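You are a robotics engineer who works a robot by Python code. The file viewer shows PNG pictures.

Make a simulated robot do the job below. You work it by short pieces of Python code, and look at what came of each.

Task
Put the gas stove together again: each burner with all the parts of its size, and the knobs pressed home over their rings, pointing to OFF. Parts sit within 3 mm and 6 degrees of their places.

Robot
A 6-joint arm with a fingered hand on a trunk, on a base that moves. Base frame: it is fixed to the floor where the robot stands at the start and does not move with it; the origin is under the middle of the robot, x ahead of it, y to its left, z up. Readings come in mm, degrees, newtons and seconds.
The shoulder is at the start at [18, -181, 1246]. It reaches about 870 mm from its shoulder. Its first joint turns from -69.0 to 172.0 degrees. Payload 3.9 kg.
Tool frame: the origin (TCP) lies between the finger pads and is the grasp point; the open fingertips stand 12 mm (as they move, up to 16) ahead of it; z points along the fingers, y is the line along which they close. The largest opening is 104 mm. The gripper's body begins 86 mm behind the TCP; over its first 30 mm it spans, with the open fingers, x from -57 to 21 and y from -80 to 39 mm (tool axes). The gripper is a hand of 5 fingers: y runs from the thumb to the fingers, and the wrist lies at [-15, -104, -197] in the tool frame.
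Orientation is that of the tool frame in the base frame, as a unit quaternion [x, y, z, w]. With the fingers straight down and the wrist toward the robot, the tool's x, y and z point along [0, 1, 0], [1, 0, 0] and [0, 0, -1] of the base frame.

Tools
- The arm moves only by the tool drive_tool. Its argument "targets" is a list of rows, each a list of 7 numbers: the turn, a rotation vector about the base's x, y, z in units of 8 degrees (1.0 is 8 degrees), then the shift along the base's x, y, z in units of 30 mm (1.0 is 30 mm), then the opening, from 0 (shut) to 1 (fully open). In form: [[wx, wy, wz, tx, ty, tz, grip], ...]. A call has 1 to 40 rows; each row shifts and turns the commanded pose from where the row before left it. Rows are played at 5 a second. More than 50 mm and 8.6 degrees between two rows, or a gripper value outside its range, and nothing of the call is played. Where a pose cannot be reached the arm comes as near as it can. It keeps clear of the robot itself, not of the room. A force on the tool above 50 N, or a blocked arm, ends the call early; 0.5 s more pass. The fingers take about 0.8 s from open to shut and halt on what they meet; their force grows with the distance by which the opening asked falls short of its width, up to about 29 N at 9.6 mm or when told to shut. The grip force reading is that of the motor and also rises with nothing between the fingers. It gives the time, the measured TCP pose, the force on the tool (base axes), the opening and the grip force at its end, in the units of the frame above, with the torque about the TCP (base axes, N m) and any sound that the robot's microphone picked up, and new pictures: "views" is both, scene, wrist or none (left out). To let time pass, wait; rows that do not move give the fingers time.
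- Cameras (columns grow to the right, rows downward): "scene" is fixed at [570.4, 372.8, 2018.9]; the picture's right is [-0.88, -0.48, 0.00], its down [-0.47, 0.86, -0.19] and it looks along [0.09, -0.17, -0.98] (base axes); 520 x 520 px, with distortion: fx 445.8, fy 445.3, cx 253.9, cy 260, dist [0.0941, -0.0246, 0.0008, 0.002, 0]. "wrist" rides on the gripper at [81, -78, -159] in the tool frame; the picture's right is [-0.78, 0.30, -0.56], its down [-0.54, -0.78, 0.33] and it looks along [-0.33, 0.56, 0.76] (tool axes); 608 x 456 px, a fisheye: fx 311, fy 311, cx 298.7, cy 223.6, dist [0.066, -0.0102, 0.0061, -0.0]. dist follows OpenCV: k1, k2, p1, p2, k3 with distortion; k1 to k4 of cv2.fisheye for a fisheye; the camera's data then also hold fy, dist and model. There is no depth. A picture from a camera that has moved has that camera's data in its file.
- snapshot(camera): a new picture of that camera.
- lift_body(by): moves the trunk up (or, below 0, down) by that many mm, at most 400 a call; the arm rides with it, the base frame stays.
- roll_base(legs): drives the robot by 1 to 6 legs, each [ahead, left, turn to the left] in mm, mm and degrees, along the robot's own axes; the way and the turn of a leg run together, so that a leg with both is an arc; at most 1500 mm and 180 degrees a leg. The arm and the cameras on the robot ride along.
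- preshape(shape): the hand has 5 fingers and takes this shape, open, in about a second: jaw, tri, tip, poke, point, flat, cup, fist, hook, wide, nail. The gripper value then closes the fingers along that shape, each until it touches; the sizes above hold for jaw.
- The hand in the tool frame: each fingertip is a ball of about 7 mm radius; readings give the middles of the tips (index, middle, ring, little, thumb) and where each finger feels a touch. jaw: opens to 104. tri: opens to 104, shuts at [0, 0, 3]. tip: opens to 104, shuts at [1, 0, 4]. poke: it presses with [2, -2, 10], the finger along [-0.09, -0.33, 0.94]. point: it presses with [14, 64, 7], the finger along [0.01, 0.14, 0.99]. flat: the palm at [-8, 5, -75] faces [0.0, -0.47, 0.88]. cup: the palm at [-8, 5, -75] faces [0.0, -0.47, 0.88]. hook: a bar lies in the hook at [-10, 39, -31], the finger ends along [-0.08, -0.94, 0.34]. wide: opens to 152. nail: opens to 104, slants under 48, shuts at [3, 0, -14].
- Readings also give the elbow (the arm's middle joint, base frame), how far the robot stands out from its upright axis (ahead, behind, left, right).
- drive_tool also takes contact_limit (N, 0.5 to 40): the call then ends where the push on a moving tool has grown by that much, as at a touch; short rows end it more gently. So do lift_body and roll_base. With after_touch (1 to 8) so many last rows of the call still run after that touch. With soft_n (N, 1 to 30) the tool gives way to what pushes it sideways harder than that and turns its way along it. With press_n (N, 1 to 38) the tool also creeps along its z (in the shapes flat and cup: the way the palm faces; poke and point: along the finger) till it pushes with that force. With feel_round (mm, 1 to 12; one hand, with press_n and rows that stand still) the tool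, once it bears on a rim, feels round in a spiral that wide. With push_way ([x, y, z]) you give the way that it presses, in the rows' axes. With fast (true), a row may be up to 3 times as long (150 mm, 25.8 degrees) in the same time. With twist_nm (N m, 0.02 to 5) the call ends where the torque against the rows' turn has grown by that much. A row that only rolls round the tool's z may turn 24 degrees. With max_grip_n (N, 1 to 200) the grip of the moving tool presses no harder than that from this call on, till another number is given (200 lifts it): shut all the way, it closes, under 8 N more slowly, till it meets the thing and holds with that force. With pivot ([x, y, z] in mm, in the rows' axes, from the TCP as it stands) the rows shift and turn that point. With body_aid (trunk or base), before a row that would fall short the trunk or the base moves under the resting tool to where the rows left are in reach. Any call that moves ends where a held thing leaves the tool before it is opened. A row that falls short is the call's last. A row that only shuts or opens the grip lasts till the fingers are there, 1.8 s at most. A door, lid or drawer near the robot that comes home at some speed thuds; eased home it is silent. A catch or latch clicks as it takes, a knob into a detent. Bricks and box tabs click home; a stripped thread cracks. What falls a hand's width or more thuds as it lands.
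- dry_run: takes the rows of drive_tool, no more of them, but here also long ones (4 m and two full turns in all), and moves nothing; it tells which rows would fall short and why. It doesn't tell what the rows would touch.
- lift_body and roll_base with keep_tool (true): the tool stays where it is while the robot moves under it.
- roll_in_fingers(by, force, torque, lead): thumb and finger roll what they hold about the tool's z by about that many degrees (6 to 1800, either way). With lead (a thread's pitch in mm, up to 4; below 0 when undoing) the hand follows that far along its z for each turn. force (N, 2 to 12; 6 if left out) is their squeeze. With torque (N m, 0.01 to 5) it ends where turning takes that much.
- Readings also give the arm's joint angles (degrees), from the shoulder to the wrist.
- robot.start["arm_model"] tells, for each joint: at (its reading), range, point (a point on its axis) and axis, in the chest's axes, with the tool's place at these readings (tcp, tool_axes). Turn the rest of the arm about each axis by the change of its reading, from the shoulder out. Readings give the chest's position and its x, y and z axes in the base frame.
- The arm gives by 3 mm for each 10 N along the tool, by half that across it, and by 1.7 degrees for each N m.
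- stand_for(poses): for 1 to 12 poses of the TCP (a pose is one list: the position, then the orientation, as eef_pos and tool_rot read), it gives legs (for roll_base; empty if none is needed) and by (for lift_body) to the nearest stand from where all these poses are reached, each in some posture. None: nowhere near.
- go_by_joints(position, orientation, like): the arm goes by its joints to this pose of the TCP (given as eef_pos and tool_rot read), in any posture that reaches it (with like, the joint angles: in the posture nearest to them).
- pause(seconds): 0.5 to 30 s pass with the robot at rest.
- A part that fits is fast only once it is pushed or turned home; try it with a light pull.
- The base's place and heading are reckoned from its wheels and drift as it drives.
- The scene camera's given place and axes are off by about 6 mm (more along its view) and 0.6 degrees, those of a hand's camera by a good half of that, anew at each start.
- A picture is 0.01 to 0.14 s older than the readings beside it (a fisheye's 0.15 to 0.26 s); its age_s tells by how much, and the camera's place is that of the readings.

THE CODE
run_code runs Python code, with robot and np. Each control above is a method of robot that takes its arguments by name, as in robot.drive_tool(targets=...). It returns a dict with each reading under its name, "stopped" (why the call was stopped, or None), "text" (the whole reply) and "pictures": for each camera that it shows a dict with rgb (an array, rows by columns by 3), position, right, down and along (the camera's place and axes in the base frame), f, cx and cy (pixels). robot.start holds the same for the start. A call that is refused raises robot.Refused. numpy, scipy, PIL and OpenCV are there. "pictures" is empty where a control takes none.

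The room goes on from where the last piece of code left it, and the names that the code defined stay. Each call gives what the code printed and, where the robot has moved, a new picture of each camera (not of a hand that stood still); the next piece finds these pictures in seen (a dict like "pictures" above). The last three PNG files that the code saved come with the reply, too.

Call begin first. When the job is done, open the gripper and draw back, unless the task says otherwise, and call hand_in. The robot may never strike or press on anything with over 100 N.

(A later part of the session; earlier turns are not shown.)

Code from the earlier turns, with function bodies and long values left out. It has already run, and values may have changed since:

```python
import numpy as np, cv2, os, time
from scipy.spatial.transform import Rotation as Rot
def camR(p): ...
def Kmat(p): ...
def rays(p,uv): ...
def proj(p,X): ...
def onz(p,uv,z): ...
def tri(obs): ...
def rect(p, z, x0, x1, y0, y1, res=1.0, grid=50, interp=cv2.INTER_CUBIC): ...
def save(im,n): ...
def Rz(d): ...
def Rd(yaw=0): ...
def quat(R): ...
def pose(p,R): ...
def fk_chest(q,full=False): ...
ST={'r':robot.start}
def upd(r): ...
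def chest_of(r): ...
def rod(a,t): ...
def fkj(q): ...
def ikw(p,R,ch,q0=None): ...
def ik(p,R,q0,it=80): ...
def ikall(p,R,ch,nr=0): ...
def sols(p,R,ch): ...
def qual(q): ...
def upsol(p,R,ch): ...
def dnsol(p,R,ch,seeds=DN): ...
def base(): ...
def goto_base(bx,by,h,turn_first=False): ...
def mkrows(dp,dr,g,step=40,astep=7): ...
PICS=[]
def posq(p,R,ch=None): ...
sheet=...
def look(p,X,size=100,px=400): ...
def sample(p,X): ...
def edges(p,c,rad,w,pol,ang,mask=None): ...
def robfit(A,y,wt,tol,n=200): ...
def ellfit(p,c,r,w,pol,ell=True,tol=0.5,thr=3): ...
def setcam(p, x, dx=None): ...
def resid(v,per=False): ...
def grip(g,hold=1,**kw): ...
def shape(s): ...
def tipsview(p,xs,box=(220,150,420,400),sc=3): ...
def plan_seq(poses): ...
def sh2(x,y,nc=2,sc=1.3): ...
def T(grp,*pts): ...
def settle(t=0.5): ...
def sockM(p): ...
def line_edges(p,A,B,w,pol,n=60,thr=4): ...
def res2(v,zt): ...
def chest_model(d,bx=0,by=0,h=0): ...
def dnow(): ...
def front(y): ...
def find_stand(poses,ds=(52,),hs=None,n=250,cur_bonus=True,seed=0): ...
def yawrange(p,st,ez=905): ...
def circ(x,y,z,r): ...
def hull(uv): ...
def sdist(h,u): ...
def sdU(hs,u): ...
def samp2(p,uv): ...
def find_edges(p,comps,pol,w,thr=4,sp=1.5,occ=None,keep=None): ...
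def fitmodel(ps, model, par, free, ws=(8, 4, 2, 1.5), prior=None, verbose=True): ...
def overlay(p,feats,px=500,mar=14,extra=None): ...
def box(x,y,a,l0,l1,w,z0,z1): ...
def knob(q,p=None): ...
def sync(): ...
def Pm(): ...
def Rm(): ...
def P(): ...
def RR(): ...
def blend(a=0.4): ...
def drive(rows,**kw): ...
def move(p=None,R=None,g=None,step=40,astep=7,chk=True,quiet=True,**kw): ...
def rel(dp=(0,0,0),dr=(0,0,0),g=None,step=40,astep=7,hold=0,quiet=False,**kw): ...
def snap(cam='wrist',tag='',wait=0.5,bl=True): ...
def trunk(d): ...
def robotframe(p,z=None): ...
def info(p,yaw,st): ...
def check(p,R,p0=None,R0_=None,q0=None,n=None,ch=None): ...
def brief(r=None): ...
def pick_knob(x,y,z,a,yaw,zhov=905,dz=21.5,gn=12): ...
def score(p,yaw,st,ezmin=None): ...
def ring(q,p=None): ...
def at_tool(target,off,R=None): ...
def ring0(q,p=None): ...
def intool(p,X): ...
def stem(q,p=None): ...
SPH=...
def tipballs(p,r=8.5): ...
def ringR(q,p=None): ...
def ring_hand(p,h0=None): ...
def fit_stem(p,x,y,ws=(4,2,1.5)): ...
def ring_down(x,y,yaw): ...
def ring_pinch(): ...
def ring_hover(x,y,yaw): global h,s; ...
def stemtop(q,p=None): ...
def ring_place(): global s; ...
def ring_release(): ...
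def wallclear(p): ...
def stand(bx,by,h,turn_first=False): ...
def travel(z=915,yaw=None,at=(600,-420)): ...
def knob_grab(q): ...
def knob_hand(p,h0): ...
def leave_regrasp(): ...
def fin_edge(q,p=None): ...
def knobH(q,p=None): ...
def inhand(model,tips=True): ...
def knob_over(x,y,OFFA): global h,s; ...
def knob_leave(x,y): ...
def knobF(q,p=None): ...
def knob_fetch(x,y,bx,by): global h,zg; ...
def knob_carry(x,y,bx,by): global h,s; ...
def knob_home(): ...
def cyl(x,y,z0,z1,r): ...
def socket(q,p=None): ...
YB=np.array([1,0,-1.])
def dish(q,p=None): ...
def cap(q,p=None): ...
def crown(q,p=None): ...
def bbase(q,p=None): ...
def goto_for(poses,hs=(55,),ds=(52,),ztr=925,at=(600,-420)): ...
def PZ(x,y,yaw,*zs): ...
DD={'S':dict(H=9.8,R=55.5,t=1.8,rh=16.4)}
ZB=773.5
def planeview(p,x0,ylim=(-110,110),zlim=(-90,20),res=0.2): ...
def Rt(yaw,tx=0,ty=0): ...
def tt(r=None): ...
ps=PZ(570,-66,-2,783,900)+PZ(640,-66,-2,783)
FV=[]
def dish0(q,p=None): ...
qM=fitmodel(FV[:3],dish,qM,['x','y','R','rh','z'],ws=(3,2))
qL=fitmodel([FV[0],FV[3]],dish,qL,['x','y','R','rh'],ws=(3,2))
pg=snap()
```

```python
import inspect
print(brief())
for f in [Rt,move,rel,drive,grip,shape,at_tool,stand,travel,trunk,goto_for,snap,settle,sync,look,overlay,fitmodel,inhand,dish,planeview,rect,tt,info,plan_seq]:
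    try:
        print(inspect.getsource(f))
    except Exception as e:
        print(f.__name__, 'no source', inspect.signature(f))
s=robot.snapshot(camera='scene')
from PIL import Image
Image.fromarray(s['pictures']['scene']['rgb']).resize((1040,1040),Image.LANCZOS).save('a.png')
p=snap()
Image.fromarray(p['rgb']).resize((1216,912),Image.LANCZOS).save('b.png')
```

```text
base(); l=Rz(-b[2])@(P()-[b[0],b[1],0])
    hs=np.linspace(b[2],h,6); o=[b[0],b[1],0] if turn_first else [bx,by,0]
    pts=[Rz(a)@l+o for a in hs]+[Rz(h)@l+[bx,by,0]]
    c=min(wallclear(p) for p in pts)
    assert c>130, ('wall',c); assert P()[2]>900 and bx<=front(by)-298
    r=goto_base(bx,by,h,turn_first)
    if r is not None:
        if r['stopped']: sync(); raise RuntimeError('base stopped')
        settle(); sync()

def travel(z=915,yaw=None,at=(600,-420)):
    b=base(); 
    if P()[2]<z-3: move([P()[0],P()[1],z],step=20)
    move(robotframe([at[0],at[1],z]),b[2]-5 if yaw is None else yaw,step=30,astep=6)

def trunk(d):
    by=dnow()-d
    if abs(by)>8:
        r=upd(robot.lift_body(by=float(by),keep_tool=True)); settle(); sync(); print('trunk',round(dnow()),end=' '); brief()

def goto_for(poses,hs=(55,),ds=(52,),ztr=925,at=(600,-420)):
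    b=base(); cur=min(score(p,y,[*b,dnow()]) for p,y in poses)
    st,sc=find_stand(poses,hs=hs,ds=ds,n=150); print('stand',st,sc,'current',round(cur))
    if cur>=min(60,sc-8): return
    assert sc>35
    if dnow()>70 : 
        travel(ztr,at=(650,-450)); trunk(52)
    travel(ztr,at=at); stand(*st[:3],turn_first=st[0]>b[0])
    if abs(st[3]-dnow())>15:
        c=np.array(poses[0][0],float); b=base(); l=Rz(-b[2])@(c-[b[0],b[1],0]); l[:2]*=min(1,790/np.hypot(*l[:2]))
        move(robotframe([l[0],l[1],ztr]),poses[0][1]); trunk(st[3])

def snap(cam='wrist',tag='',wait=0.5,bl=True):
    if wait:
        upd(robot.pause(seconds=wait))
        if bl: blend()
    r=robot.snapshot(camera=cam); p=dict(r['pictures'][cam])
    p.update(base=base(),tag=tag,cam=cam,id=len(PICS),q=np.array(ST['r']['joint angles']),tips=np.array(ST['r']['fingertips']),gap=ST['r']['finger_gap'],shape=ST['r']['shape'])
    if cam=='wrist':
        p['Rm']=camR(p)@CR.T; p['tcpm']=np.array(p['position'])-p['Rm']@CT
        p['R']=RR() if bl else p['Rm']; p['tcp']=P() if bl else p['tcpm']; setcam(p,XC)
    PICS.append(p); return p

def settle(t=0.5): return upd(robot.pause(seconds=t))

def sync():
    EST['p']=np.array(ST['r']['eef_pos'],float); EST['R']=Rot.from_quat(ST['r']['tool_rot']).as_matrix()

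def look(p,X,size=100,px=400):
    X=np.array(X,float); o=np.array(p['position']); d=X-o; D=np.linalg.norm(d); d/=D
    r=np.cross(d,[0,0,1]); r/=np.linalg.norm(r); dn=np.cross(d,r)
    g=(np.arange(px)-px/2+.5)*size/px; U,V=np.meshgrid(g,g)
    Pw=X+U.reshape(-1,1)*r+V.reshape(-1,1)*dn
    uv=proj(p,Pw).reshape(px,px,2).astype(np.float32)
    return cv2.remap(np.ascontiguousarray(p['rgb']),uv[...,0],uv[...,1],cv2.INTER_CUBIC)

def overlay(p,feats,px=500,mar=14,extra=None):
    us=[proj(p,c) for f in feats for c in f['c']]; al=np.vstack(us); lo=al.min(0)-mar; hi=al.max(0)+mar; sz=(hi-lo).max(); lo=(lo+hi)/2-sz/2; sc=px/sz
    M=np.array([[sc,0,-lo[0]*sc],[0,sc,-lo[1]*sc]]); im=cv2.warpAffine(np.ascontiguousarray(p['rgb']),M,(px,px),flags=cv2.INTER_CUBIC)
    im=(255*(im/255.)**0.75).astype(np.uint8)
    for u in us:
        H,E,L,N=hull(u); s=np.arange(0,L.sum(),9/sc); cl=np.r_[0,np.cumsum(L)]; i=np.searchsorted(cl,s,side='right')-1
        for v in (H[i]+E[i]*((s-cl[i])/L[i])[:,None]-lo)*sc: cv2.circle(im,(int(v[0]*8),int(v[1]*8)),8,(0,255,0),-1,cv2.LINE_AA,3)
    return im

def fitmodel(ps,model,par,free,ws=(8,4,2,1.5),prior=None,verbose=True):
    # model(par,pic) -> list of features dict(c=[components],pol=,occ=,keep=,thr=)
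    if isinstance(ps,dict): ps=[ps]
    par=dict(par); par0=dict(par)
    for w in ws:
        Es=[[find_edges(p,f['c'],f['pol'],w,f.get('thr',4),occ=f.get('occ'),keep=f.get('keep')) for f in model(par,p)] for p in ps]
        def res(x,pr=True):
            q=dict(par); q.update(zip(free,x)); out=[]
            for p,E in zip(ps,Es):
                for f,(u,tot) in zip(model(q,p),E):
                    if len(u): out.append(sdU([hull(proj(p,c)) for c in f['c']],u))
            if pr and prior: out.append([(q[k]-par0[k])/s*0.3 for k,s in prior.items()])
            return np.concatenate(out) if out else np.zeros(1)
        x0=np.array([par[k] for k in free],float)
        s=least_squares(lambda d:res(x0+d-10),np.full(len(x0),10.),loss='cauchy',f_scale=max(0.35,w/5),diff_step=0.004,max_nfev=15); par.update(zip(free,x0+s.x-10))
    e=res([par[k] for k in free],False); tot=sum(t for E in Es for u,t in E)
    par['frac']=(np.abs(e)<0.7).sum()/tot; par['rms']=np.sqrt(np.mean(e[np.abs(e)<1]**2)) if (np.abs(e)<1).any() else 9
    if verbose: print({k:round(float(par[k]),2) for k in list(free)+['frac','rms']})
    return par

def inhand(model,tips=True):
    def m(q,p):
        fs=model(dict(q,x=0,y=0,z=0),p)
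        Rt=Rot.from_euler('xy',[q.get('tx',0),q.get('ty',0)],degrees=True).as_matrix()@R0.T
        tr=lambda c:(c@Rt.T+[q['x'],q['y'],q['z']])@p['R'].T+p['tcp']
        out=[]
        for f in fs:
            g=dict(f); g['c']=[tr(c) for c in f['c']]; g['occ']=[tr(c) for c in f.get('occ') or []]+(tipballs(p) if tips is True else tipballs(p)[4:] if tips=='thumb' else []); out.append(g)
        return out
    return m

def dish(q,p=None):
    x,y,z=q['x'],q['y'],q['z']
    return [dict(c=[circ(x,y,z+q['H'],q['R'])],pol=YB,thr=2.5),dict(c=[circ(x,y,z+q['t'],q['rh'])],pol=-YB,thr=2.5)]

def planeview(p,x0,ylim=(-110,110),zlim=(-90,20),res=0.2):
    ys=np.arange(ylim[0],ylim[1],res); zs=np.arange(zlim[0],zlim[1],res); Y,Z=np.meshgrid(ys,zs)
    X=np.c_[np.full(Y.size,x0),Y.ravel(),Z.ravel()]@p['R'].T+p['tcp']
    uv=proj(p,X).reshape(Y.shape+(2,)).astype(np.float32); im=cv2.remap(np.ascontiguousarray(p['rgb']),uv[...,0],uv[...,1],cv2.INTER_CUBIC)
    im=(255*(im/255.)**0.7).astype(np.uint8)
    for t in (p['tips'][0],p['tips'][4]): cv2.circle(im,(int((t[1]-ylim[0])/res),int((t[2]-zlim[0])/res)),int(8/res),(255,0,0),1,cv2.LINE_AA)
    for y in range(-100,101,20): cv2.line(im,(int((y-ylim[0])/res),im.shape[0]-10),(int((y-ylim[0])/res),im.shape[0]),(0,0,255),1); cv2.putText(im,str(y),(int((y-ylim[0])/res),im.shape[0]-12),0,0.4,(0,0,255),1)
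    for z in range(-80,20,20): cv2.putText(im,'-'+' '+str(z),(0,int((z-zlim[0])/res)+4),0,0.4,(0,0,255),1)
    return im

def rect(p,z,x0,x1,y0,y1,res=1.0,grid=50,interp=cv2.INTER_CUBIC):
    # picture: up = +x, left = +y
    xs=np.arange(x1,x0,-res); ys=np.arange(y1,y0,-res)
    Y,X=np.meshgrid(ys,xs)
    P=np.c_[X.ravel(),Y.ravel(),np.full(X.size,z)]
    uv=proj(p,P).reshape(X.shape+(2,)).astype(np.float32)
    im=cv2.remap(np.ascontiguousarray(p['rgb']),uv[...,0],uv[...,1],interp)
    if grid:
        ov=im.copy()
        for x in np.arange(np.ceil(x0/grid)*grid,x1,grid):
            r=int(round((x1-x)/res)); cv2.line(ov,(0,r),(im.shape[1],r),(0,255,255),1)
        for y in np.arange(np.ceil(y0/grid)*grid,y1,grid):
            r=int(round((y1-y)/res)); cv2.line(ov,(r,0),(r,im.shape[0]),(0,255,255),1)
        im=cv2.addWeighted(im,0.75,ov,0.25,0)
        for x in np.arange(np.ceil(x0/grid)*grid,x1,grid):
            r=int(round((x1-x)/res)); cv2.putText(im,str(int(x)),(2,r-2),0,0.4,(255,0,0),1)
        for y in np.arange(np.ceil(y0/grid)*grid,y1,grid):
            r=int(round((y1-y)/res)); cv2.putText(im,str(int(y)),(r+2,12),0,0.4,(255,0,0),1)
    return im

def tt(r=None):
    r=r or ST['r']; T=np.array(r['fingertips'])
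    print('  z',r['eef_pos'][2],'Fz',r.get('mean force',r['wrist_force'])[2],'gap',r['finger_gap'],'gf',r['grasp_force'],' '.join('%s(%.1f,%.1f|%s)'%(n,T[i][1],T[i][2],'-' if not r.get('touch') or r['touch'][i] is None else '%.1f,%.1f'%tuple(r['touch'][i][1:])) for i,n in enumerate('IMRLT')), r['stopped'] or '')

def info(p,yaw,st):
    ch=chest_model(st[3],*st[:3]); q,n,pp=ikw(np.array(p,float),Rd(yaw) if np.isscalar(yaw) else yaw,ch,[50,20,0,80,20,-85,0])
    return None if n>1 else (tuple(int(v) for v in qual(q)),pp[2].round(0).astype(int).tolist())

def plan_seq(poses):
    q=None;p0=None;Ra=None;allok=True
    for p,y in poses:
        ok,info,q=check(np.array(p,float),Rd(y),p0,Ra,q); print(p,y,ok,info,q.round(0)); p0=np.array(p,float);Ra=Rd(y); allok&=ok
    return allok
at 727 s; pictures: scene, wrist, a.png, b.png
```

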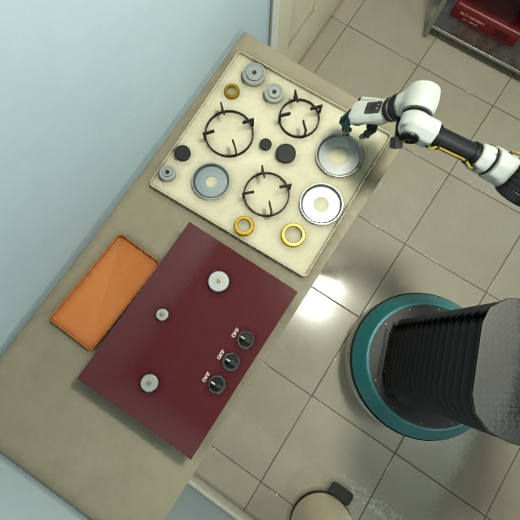

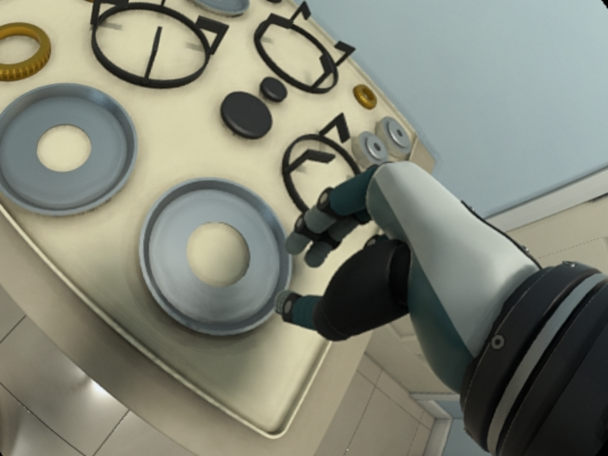

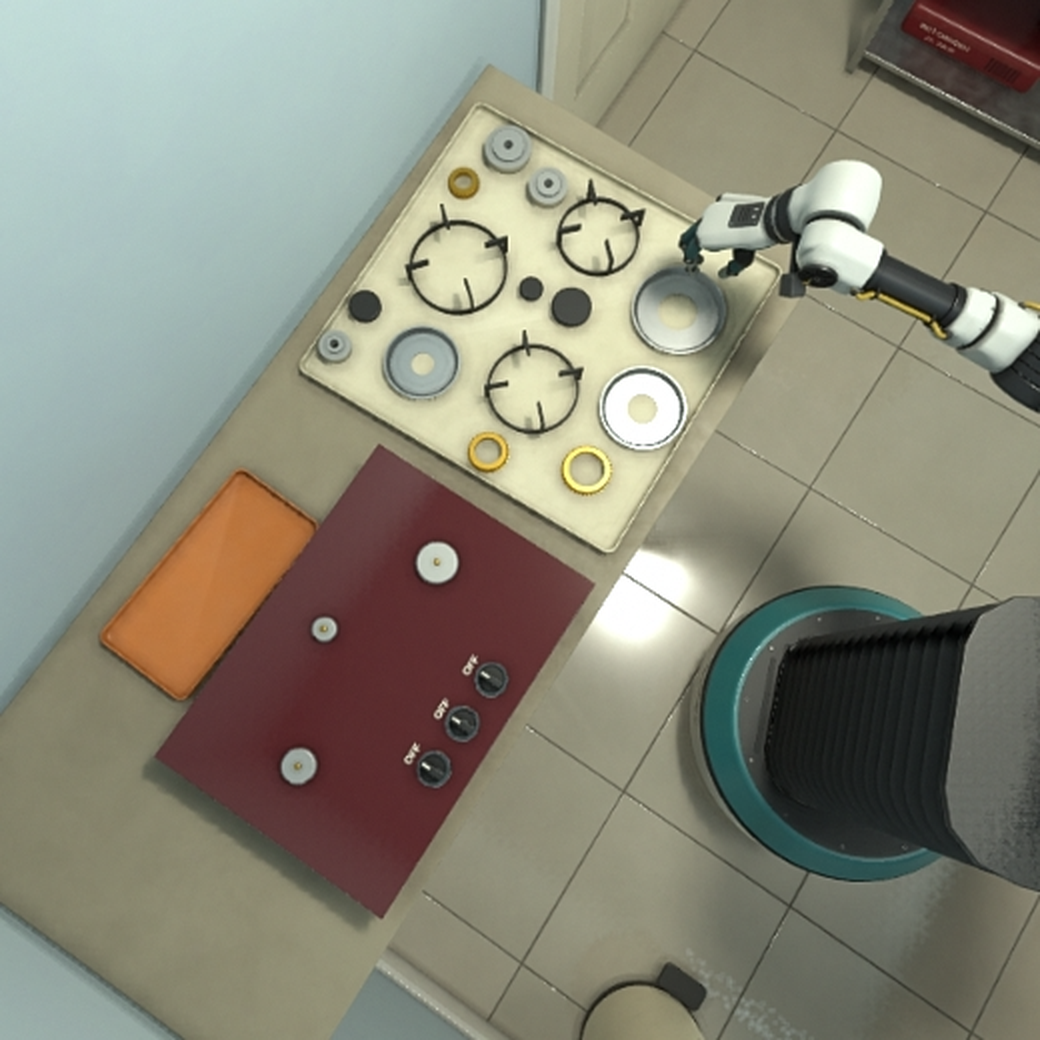

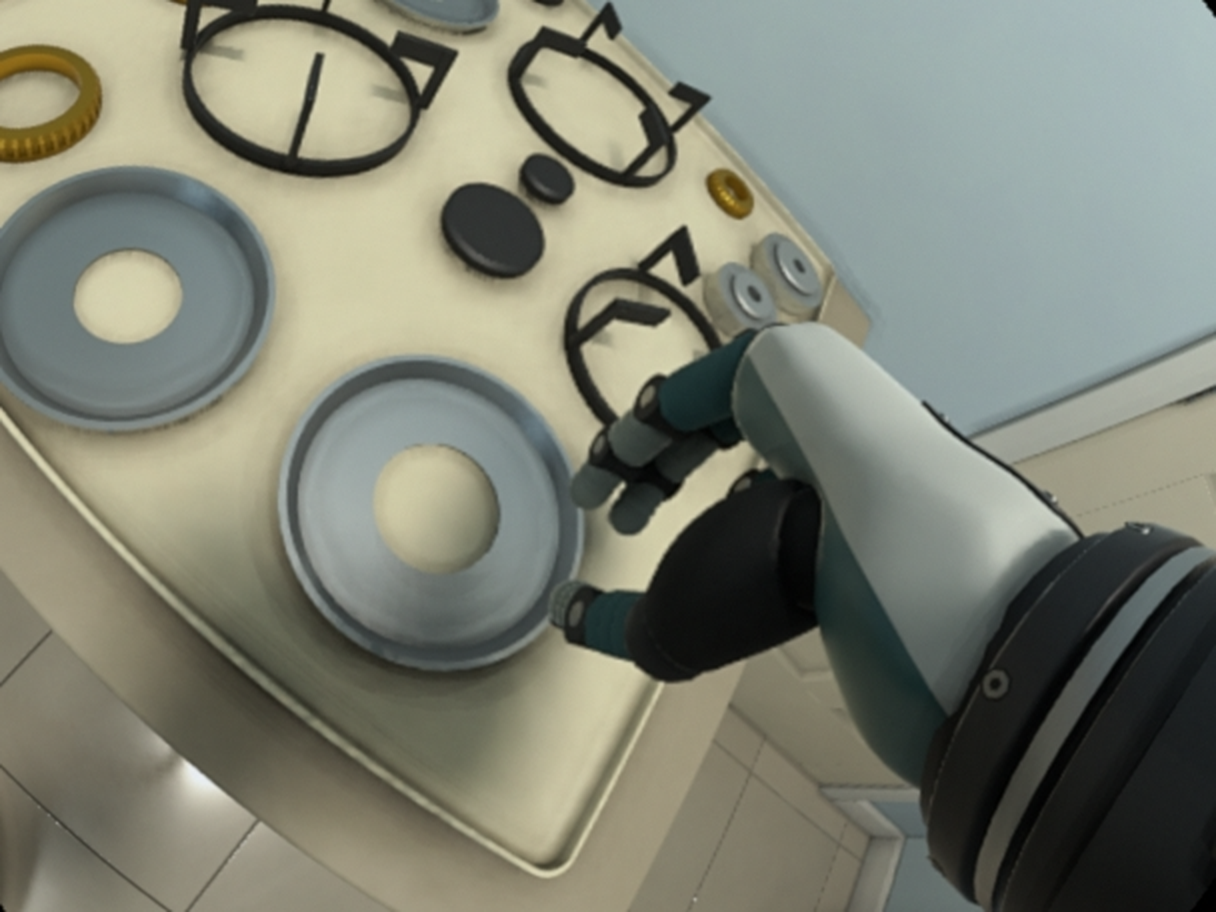

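```python
print(DD, ZB)
p=PICS[-1]
qL=fitmodel([p],dish,dict(x=614,y=-221.5,z=ZB,H=10.5,R=68.3,t=2,rh=28.6),['x','y','R','rh'],ws=(6,3,2,1.5))
qM=fitmodel([p],dish,dict(x=590.5,y=-64,z=ZB,H=10.5,R=62.4,t=2,rh=22.6),['x','y','R','rh'],ws=(6,3,2,1.5))
im=rect(p,ZB+11.5,470,760,-390,20,res=0.4,grid=20)
save(im,'a.png')
save(np.hstack([overlay(p,dish(qL)),overlay(p,dish(qM))]),'b.png')
b=base()
for yaw in (-4,10,20):
    for tx in (-12,-25,-40):
        e=np.array([np.cos(np.radians(yaw)),np.sin(np.radians(yaw)),0])
        c=np.array([qL['x'],qL['y'],ZB+12])-66*e
        print(yaw,tx,info(c,Rt(yaw,tx),[*b,dnow()]),info(c+[-50,0,18],Rt(yaw,tx),[*b,dnow()]))
```

```text
{'S': {'H': 10.5, 'R': 56.3, 't': 2.1, 'rh': 16.6}, 'M': {'H': 10.5, 'R': 62.4, 't': 2.1, 'rh': 22.6}, 'L': {'H': 10.5, 'R': 68.3, 't': 2.1, 'rh': 28.6}} 773.5
{'x': 614.56, 'y': -221.52, 'R': 68.52, 'rh': 28.69, 'frac': 0.92, 'rms': 0.24}
{'x': 589.54, 'y': -63.6, 'R': 62.44, 'rh': 22.83, 'frac': 0.83, 'rms': 0.18}
-4 -12 ((45, 99), [95, -259, 945]) ((34, 53), [60, -318, 1003])
-4 -25 ((47, 72), [63, -258, 938]) ((38, 43), [31, -313, 994])
-4 -40 ((45, 25), [54, -275, 952]) ((40, 41), [22, -313, 994])
10 -12 ((48, 76), [99, -296, 983]) ((39, 22), [77, -354, 1076])
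10 -25 ((49, 46), [70, -297, 978]) ((5, 16), [91, -363, 1112])
10 -40 None ((32, 54), [79, -362, 1101])
20 -12 ((52, 66), [111, -309, 1005]) ((36, 14), [95, -362, 1111])
20 -25 ((51, 32), [89, -321, 1015]) None
20 -40 None ((33, 22), [63, -357, 1079])
at 727 s; pictures: a.png, b.png
```

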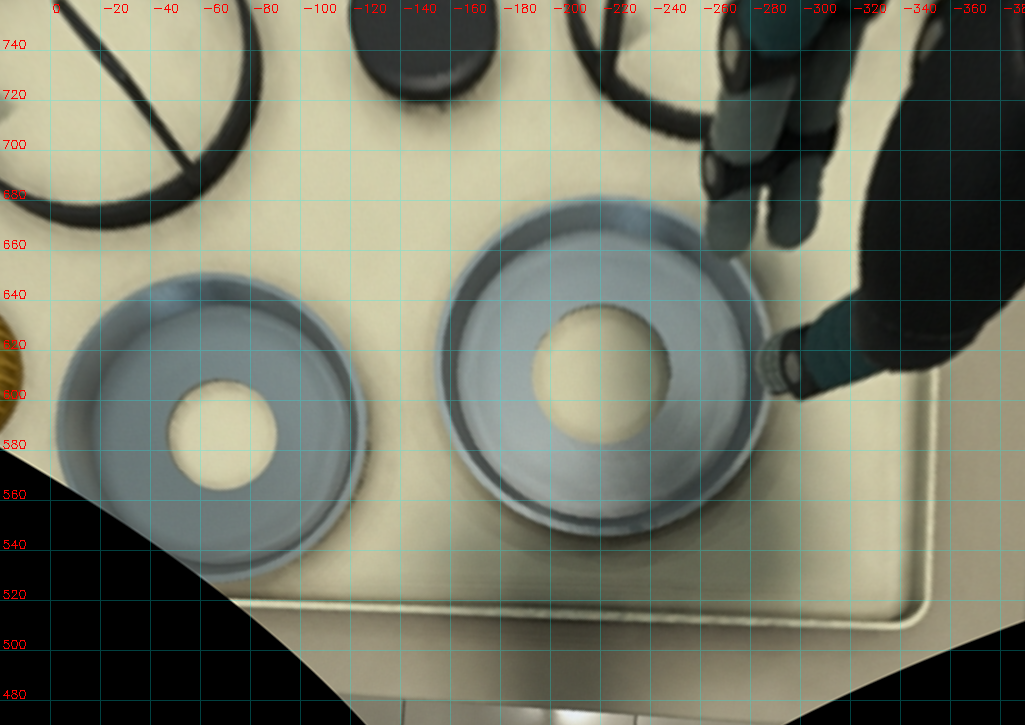

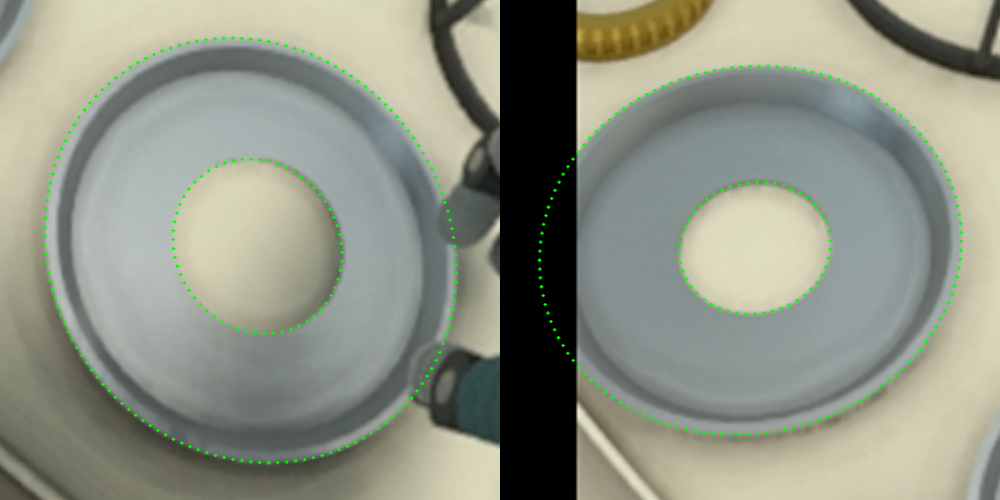

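```python
def ev(yaw): return np.array([np.cos(np.radians(yaw)),np.sin(np.radians(yaw)),0.])
yaw=-4; R1=Rt(yaw,-10)
cL=np.array([qL['x'],qL['y'],ZB])
mid=cL-(68.4-2.6)*ev(yaw)+[0,0,8.6]
tp=at_tool(mid,[0,0,3.5],R1)
move(tp+[0,0,60],R1,g=0.13,step=25,astep=5)
move(tp+[0,0,20],step=15)
p=snap(); brief(); tt()
qL=fitmodel([p],lambda q,p:[dict(f,occ=tipballs(p)) for f in dish(q)],dict(qL,R=68.4,rh=28.6),['x','y','z'],ws=(5,3,2,1.5))
save(overlay(p,dish(qL),px=800),'a.png')
save(planeview(p,0,ylim=(-70,70),zlim=(-60,45),res=0.15),'b.png')
```

```text
t 730.4 p [548.3, -217.3, 805.8] e [  0.  -10.1  -4.1] F [-1.4, -0.5, 0.1] gap 12.8 gf 0.0  {'mean force': [0.17, 0.01, -0.12]}
  z 805.8 Fz -0.12 gap 12.8 gf 0.0 I(14.3,5.0|-) M(13.2,4.4|-) R(-7.2,-55.0|-) L(-8.0,-60.9|-) T(-14.6,2.8|-) 
{'x': 616.8, 'y': -221.23, 'z': 773.26, 'frac': 0.6, 'rms': 0.22}
at 730 s; pictures: scene, wrist, a.png, b.png
```

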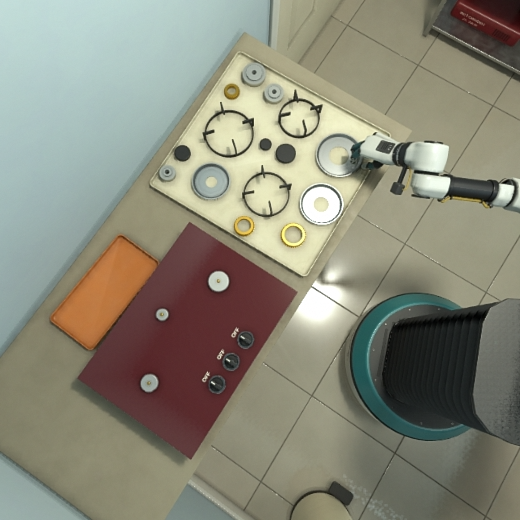

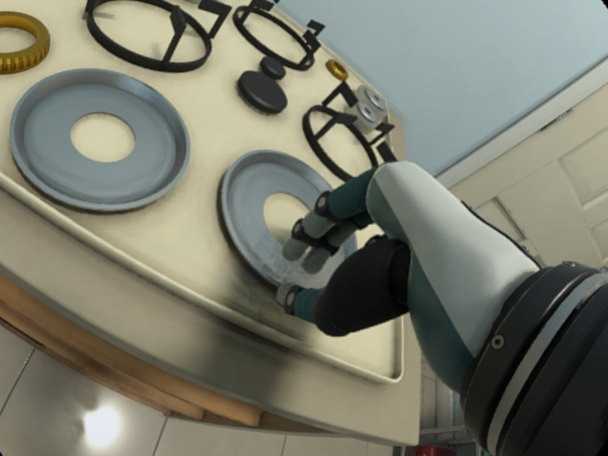

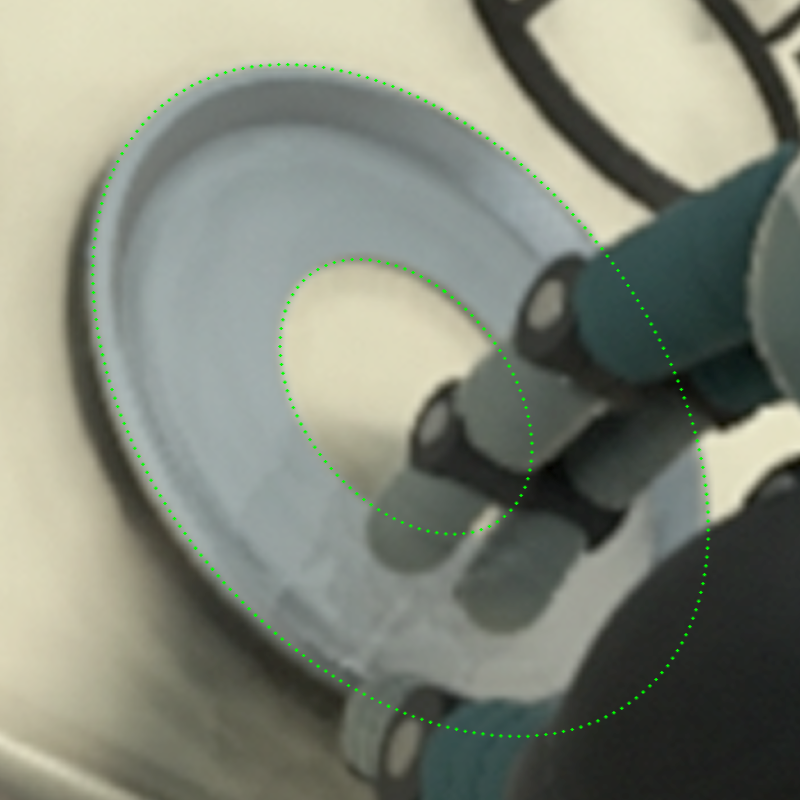

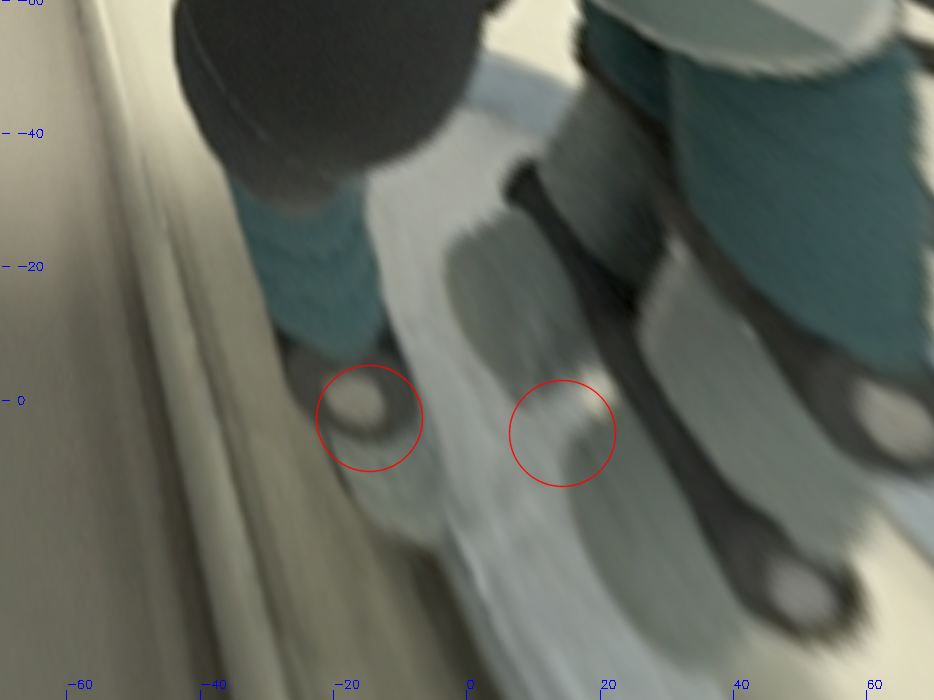

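```python
cL=np.array([qL['x'],qL['y'],ZB])
mid=cL-(68.4-2.6)*ev(yaw)+[0,0,8.6]
tp=at_tool(mid,[0,0,3.5],R1); print(tp)
move(tp+[0,0,7],step=6)
r=rel([0,0,-10],step=1.0,contact_limit=3); settle(); sync(); tt()
p=snap()
r=grip(0,hold=2,max_grip_n=7); settle(); tt(); print(ST['r'].get('touch'),ST['r']['mean force'])
p2=snap()
save(np.hstack([look(p,mid,90,500),look(p2,mid,90,500)]),'a.png')
```

```text
[ 550.55 -216.6   785.55]
t 733.3 p [549.0, -217.5, 789.7] e [ 0.  -9.9 -4.1] F [-0.5, 0.6, 0.1] gap 13.9 gf 0.1 STOP:stopped in row 7: the force on the tool changed by as much as was asked 
  z 789.6 Fz 0.48 gap 14.0 gf 0.1 I(14.3,5.0|-) M(13.2,4.4|-) R(-7.2,-55.0|-) L(-8.0,-60.9|-) T(-14.6,2.8|-17.9,11.5) 
t 735.9 p [549.1, -217.3, 789.5] e [  0.1 -10.   -3.9] F [-1.2, -0.3, 0.9] gap 0.0 gf 6.5  {'mean force': [-0.46, -0.1, 1.32], 'touch': [[8.9, -0.1, 5.8], [-8.7, 1.2, 8.7], None, None, [0.4, -3.5, 3.6]]}
  z 789.7 Fz 1.38 gap 0.0 gf 6.9 I(4.5,4.5|1.1,5.8) M(5.2,3.7|1.1,7.7) R(-5.5,-64.1|-) L(-6.8,-69.8|-) T(-9.4,3.4|-3.3,4.2) 
[[9.6, 1.1, 5.8], [-10.2, 1.1, 7.7], None, None, [0.3, -3.3, 4.2]] [-0.45, -0.23, 1.38]
at 737 s; pictures: scene, wrist, a.png
```

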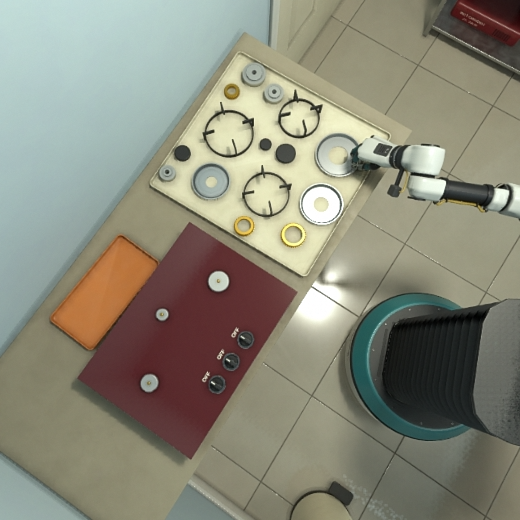

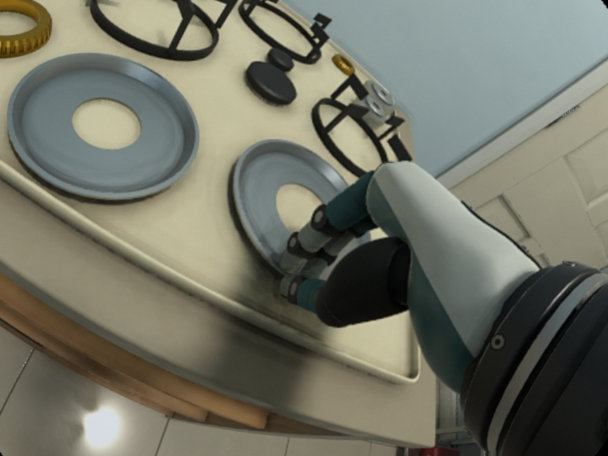

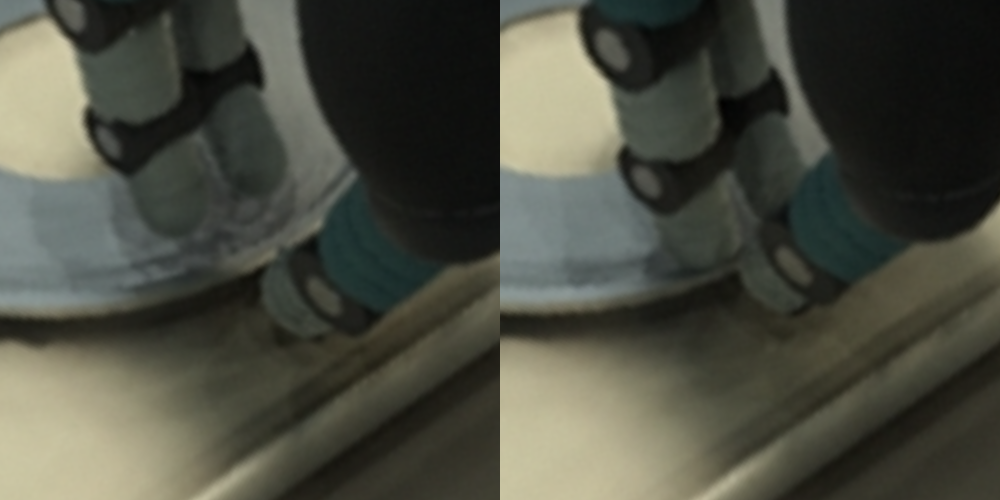

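```python
def tilted(model,tips=True):
    def m(q,p):
        fs=model(dict(q,x=0,y=0,z=0),p)
        Rm_=Rot.from_rotvec([q.get('ax',0),q.get('ay',0),0],degrees=True).as_matrix()
        tr=lambda c:c@Rm_.T+[q['x'],q['y'],q['z']]
        out=[]
        for f in fs:
            g=dict(f); g['c']=[tr(c) for c in f['c']]; g['occ']=[tr(c) for c in f.get('occ') or []]+(handocc(p) if tips else []); out.append(g)
        return out
    return m
def handocc(p):
    T=p['tips']; w=lambda X:X@p['R'].T+p['tcp']
    out=[]
    for i in (0,1):
        t=T[i]; k=np.array([t[0],t[1]*0.6+32,-42.]); k2=np.array([t[0],15,-80.])
        out+=[w(np.vstack([t+9*SPH,k+12*SPH])),w(np.vstack([k+12*SPH,k2+13*SPH]))]
    t=T[4]; k=np.array([t[0],t[1]*0.7-18,-30.])
    out+=[w(np.vstack([t+9*SPH,k+12*SPH])),w(np.vstack([k+14*SPH,np.array([0,-35,-75.])+22*SPH]))]
    return out
td=tilted(dish)
grip(0.06,hold=1); rel([0,0,-2.7],step=1.5,quiet=True); settle(); tt()
grip(0,hold=2,max_grip_n=8); settle(); tt(); 
p=snap(bl=False)
q0=fitmodel([p],td,dict(qL,ax=0,ay=0),['x','y','z'],ws=(4,2,1.5))
ims=[overlay(p,td(q0,p),px=500)]
q=q0
for k in range(2):
    rel([0,0,4.5],step=1.5,quiet=True); p=snap(bl=False); tt()
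    q=fitmodel([p],td,dict(q,z=q['z']+1.5,ay=q['ay']+1.4),['x','y','z','ax','ay'],ws=(4,2,1.5))
    ims.append(overlay(p,td(q,p),px=500))
save(np.hstack(ims),'a.png')
```

```text
t 737.9 p [551.5, -215.6, 788.2] e [ 0.2 -9.9 -4.1] F [0.4, 0.0, 0.7] gap 6.1 gf 0.0  {'mean force': [0.02, -0.27, 1.36], 'touch': [None, None, None, None, [4.1, -14.7, 12.5]]}
  z 788.4 Fz 5.0 gap 5.8 gf 0.0 I(9.0,3.9|-) M(8.4,4.3|-) R(-5.3,-64.8|-) L(-6.2,-69.6|-) T(-12.6,3.4|-15.0,12.4) 
t 740.6 p [550.5, -214.6, 788.7] e [  0.  -10.1  -4.1] F [0.2, 0.8, 4.6] gap 0.5 gf 7.7  {'mean force': [-0.04, -0.08, 4.34], 'touch': [[8.7, -0.4, 5.8], [-10.8, 1.4, 9.4], None, None, [1.3, -5.0, 5.4]]}
  z 788.7 Fz 3.88 gap 0.5 gf 7.8 I(4.6,5.1|0.6,6.0) M(4.7,4.1|2.2,9.1) R(-6.0,-64.6|-) L(-6.4,-70.2|-) T(-9.1,3.0|-4.6,5.3) 
{'x': 616.79, 'y': -222.28, 'z': 772.64, 'frac': 0.52, 'rms': 0.19}
  z 789.8 Fz -0.39 gap 0.4 gf 7.7 I(4.6,5.1|0.0,5.6) M(4.7,4.1|1.0,8.6) R(-4.5,-65.9|-) L(-6.3,-71.5|-) T(-9.1,3.0|-4.6,3.7) 
{'x': 617.65, 'y': -222.81, 'z': 774.03, 'ax': 0.12, 'ay': 0.65, 'frac': 0.52, 'rms': 0.18}
  z 794.5 Fz -0.36 gap 0.0 gf 8.0 I(5.3,3.9|0.5,6.0) M(4.6,4.6|-0.5,5.8) R(-4.5,-65.9|-) L(-6.3,-71.5|-) T(-9.1,3.0|-2.7,4.1) 
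{'x': 616.37, 'y': -222.43, 'z': 775.37, 'ax': -0.62, 'ay': 2.94, 'frac': 0.52, 'rms': 0.22}
at 744 s; pictures: scene, wrist, a.png
```

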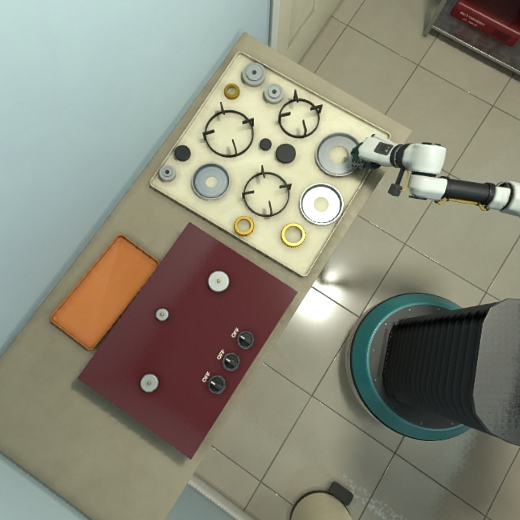

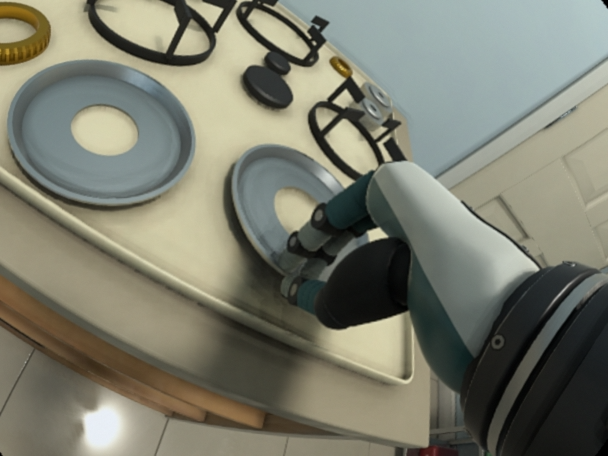

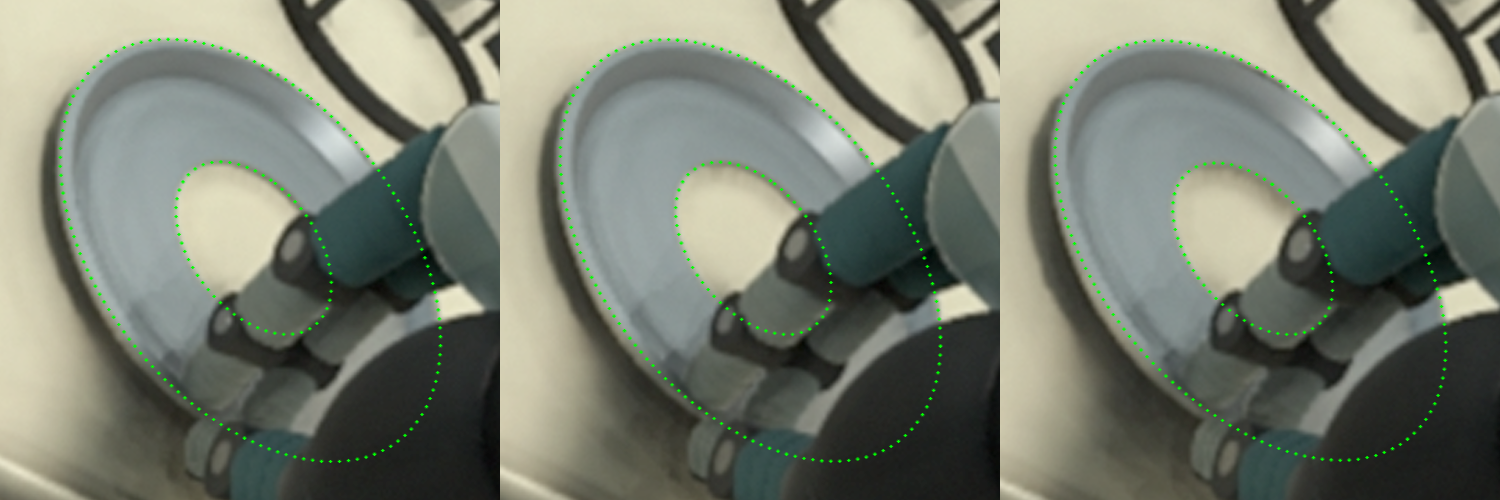

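```python
ims=[]
for k in range(3):
    rel([0.5,0,5],step=1.5,quiet=True); p=snap(bl=False); tt()
    q=fitmodel([p],td,dict(q,z=q['z']+2.4,ay=q['ay']+2.2),['x','y','z','ax','ay'],ws=(4,2,1.5))
    Rq=Rot.from_rotvec([q['ax'],q['ay'],0],degrees=True).as_matrix()
    e=np.array([q['x'],q['y'],q['z']])+Rq@(-68.4*ev(yaw)+[0,0,10.5]); print('   rim in tool',((e-p['tcp'])@p['R']).round(1))
    ims.append(overlay(p,td(q,p),px=500))
    if not ST['r'].get('touch') or ST['r']['touch'][4] is None: break
save(np.hstack(ims),'a.png')
```

```text
z 800.1 Fz -0.28 gap 0.0 gf 8.0 I(5.3,3.9|0.5,6.3) M(4.6,4.6|-0.1,6.1) R(-4.5,-65.9|-) L(-6.3,-71.5|-) T(-9.1,1.9|-2.7,4.0) 
{'x': 617.68, 'y': -222.62, 'z': 777.77, 'ax': -0.38, 'ay': 4.87, 'frac': 0.5, 'rms': 0.27}
   rim in tool [-1.4 -0.5  5.7]
  z 806.1 Fz -0.79 gap 0.0 gf 8.0 I(5.7,4.8|0.0,5.3) M(4.6,4.6|-0.8,4.7) R(-4.5,-65.9|-) L(-6.3,-71.5|-) T(-8.2,2.7|-2.9,3.3) 
{'x': 617.48, 'y': -222.8, 'z': 780.71, 'ax': 0.37, 'ay': 7.06, 'frac': 0.5, 'rms': 0.28}
   rim in tool [-1.3 -0.6  6. ]
  z 808.8 Fz -0.26 gap 0.0 gf 7.8 I(5.7,4.8|-0.4,4.5) M(4.6,4.6|0.0,4.4) R(-4.5,-65.9|-) L(-6.3,-71.5|-) T(-8.2,2.7|-2.9,4.7) 
{'x': 616.79, 'y': -221.82, 'z': 782.3, 'ax': 0.4, 'ay': 9.14, 'frac': 0.49, 'rms': 0.29}
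   rim in tool [-1.5 -0.5  5.9]
at 749 s; pictures: scene, wrist, a.png
```

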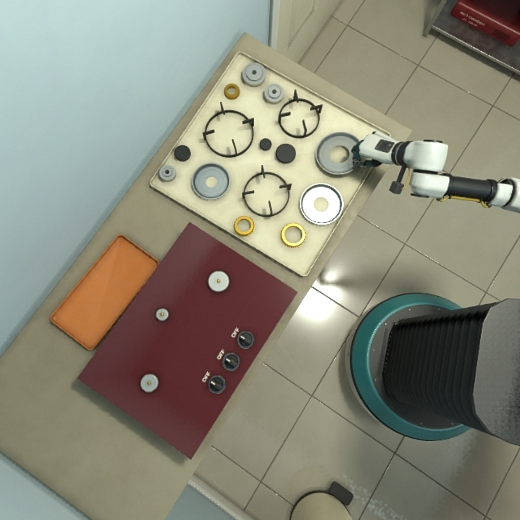

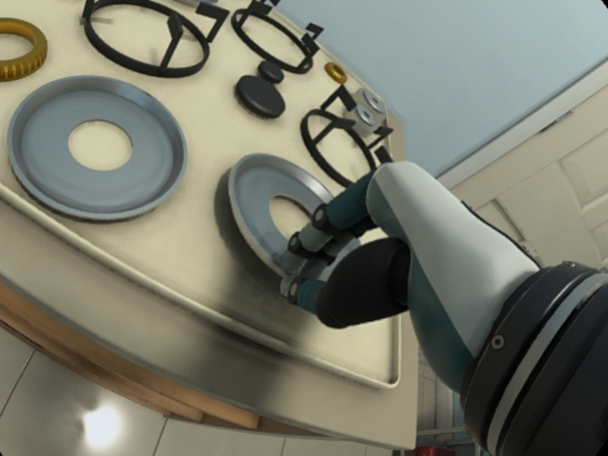

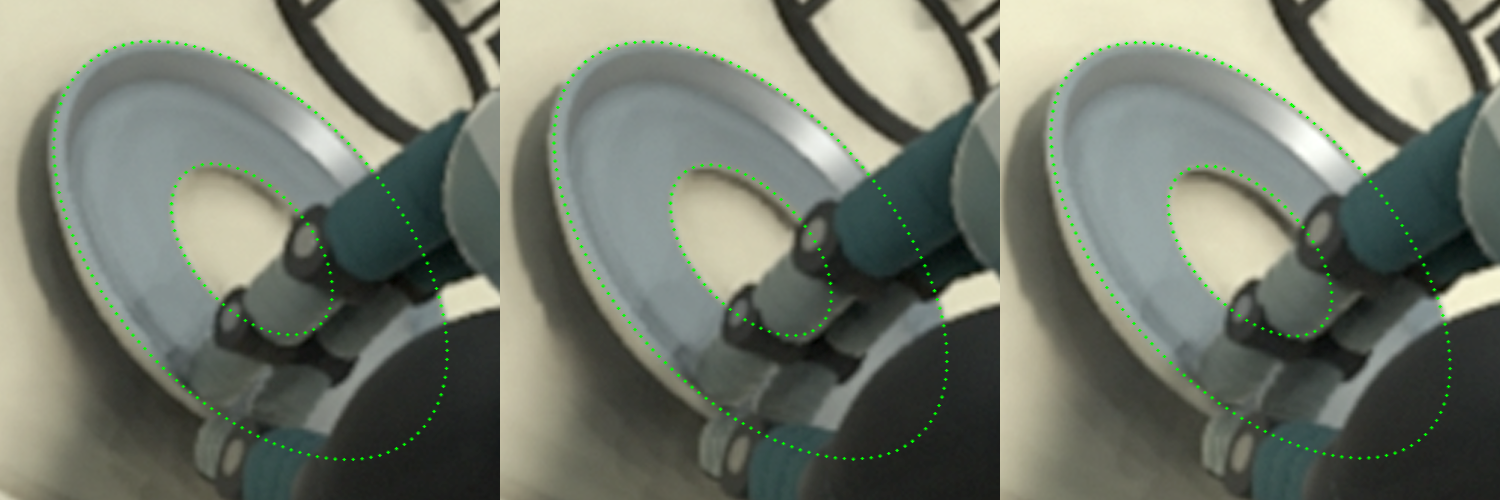

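```python
sync()
tgt=P()-58*ev(yaw)
print(check(tgt,RR()), check(tgt+[0,0,-8],Rt(yaw,-27)))
move(P()-29*ev(yaw),step=5); tt()
move(tgt,step=5); p=snap(bl=False); tt()
q=fitmodel([p],td,dict(q,x=q['x']-58,y=q['y']+4),['x','y','z','ax','ay'],ws=(6,4,2,1.5))
save(overlay(p,td(q,p),px=700,mar=40),'a.png')
```

```text
(np.True_, (33, 57, 359), array([-14.16,  53.48,   0.  , 111.47,  15.73, -50.14,  50.3 ])) (np.True_, (38, 46, 360), array([-21.62,  47.44,   0.  , 104.59, -20.72, -30.12,  75.16]))
  z 808.9 Fz 0.3 gap 0.0 gf 7.8 I(4.7,3.4|0.7,4.5) M(4.6,4.6|-0.5,4.8) R(-4.5,-65.9|-) L(-6.3,-71.5|-) T(-8.4,2.7|-3.6,5.0) 
  z 809.6 Fz -0.19 gap 0.0 gf 8.0 I(4.7,3.4|0.0,4.6) M(4.6,4.6|-0.2,4.8) R(-4.5,-65.9|-) L(-6.3,-71.5|-) T(-8.4,2.7|-3.5,3.7) 
{'x': 559.57, 'y': -217.46, 'z': 782.31, 'ax': 0.49, 'ay': 9.1, 'frac': 0.48, 'rms': 0.33}
at 754 s; pictures: scene, wrist, a.png
```

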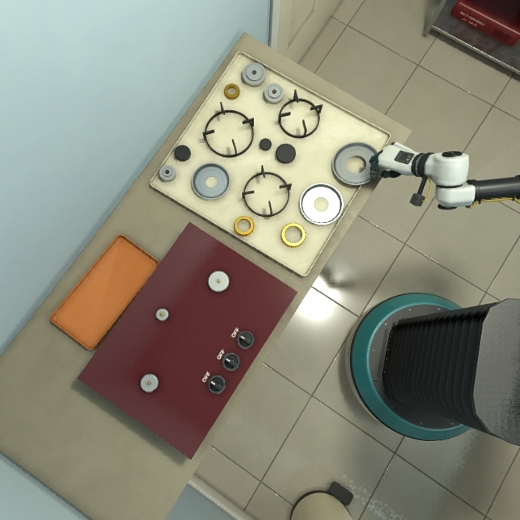

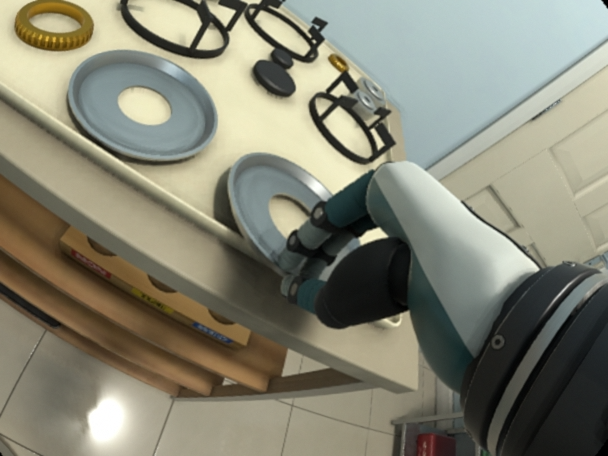

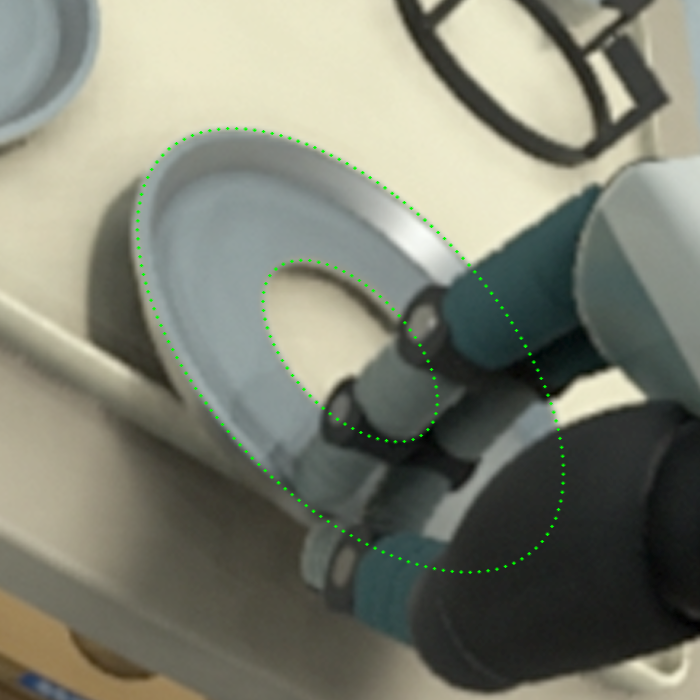

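```python
rel([0,0,-6],step=1.2,quiet=True); settle(); tt()
grip(0.16,hold=2); 
p=snap(bl=True); tt()
def dish2(q,p=None):
    x,y,z=q['x'],q['y'],q['z']
    return [dict(c=[np.vstack([circ(x,y,z+q['H'],q['R']-q.get('e',0.3)),circ(x,y,z+q['H']-q.get('lip',1.5),q['R']),circ(x,y,z,q['R']-q.get('df',7))])],pol=YB,thr=2.5),dict(c=[circ(x,y,z+q['t'],q['rh'])],pol=-YB,thr=2.5)]
q=fitmodel([p],td,dict(q,z=q['z']-3,ay=6.2),['x','y','z','ax','ay'],ws=(6,4,2,1.5))
R2=Rt(yaw,-27)
m0=P()+RR()@[0,0,3.5]
move(at_tool(m0+[0,0,0.5],[0,0,3.5],R2),R2,step=5,astep=3)
p2=snap(); tt()
q2=fitmodel([p2],td,q,['x','y','z','ax','ay'],ws=(4,2,1.5))
save(np.hstack([overlay(p,td(q,p),px=700,mar=30),overlay(p2,td(q2,p2),px=700,mar=30)]),'a.png')
```

```text
z 803.2 Fz -0.19 gap 0.0 gf 8.2 I(5.0,4.6|0.3,5.8) M(4.6,4.6|0.1,4.6) R(-4.5,-65.9|-) L(-6.3,-71.5|-) T(-8.4,2.7|-3.8,3.5) 
t 757.1 p [494.7, -212.8, 803.2] e [ 0.  -9.9 -4.1] F [1.1, 0.5, -0.1] gap 17.5 gf 0.0  {'mean force': [-0.04, 0.03, 0.01]}
  z 803.2 Fz 0.1 gap 17.5 gf 0.0 I(16.5,3.7|-) M(15.8,5.3|-) R(-6.8,-56.0|-) L(-8.0,-62.0|-) T(-16.2,4.2|-) 
{'x': 562.24, 'y': -217.86, 'z': 778.32, 'ax': 0.28, 'ay': 6.37, 'frac': 0.56, 'rms': 0.29}
  z 802.2 Fz -0.21 gap 17.5 gf 0.1 I(16.5,3.7|-) M(15.8,5.3|-) R(-6.8,-56.0|-) L(-8.0,-62.0|-) T(-16.2,4.2|-) 
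{'x': 563.03, 'y': -218.21, 'z': 779.12, 'ax': 0.05, 'ay': 6.51, 'frac': 0.57, 'rms': 0.33}
at 760 s; pictures: scene, wrist, a.png
```

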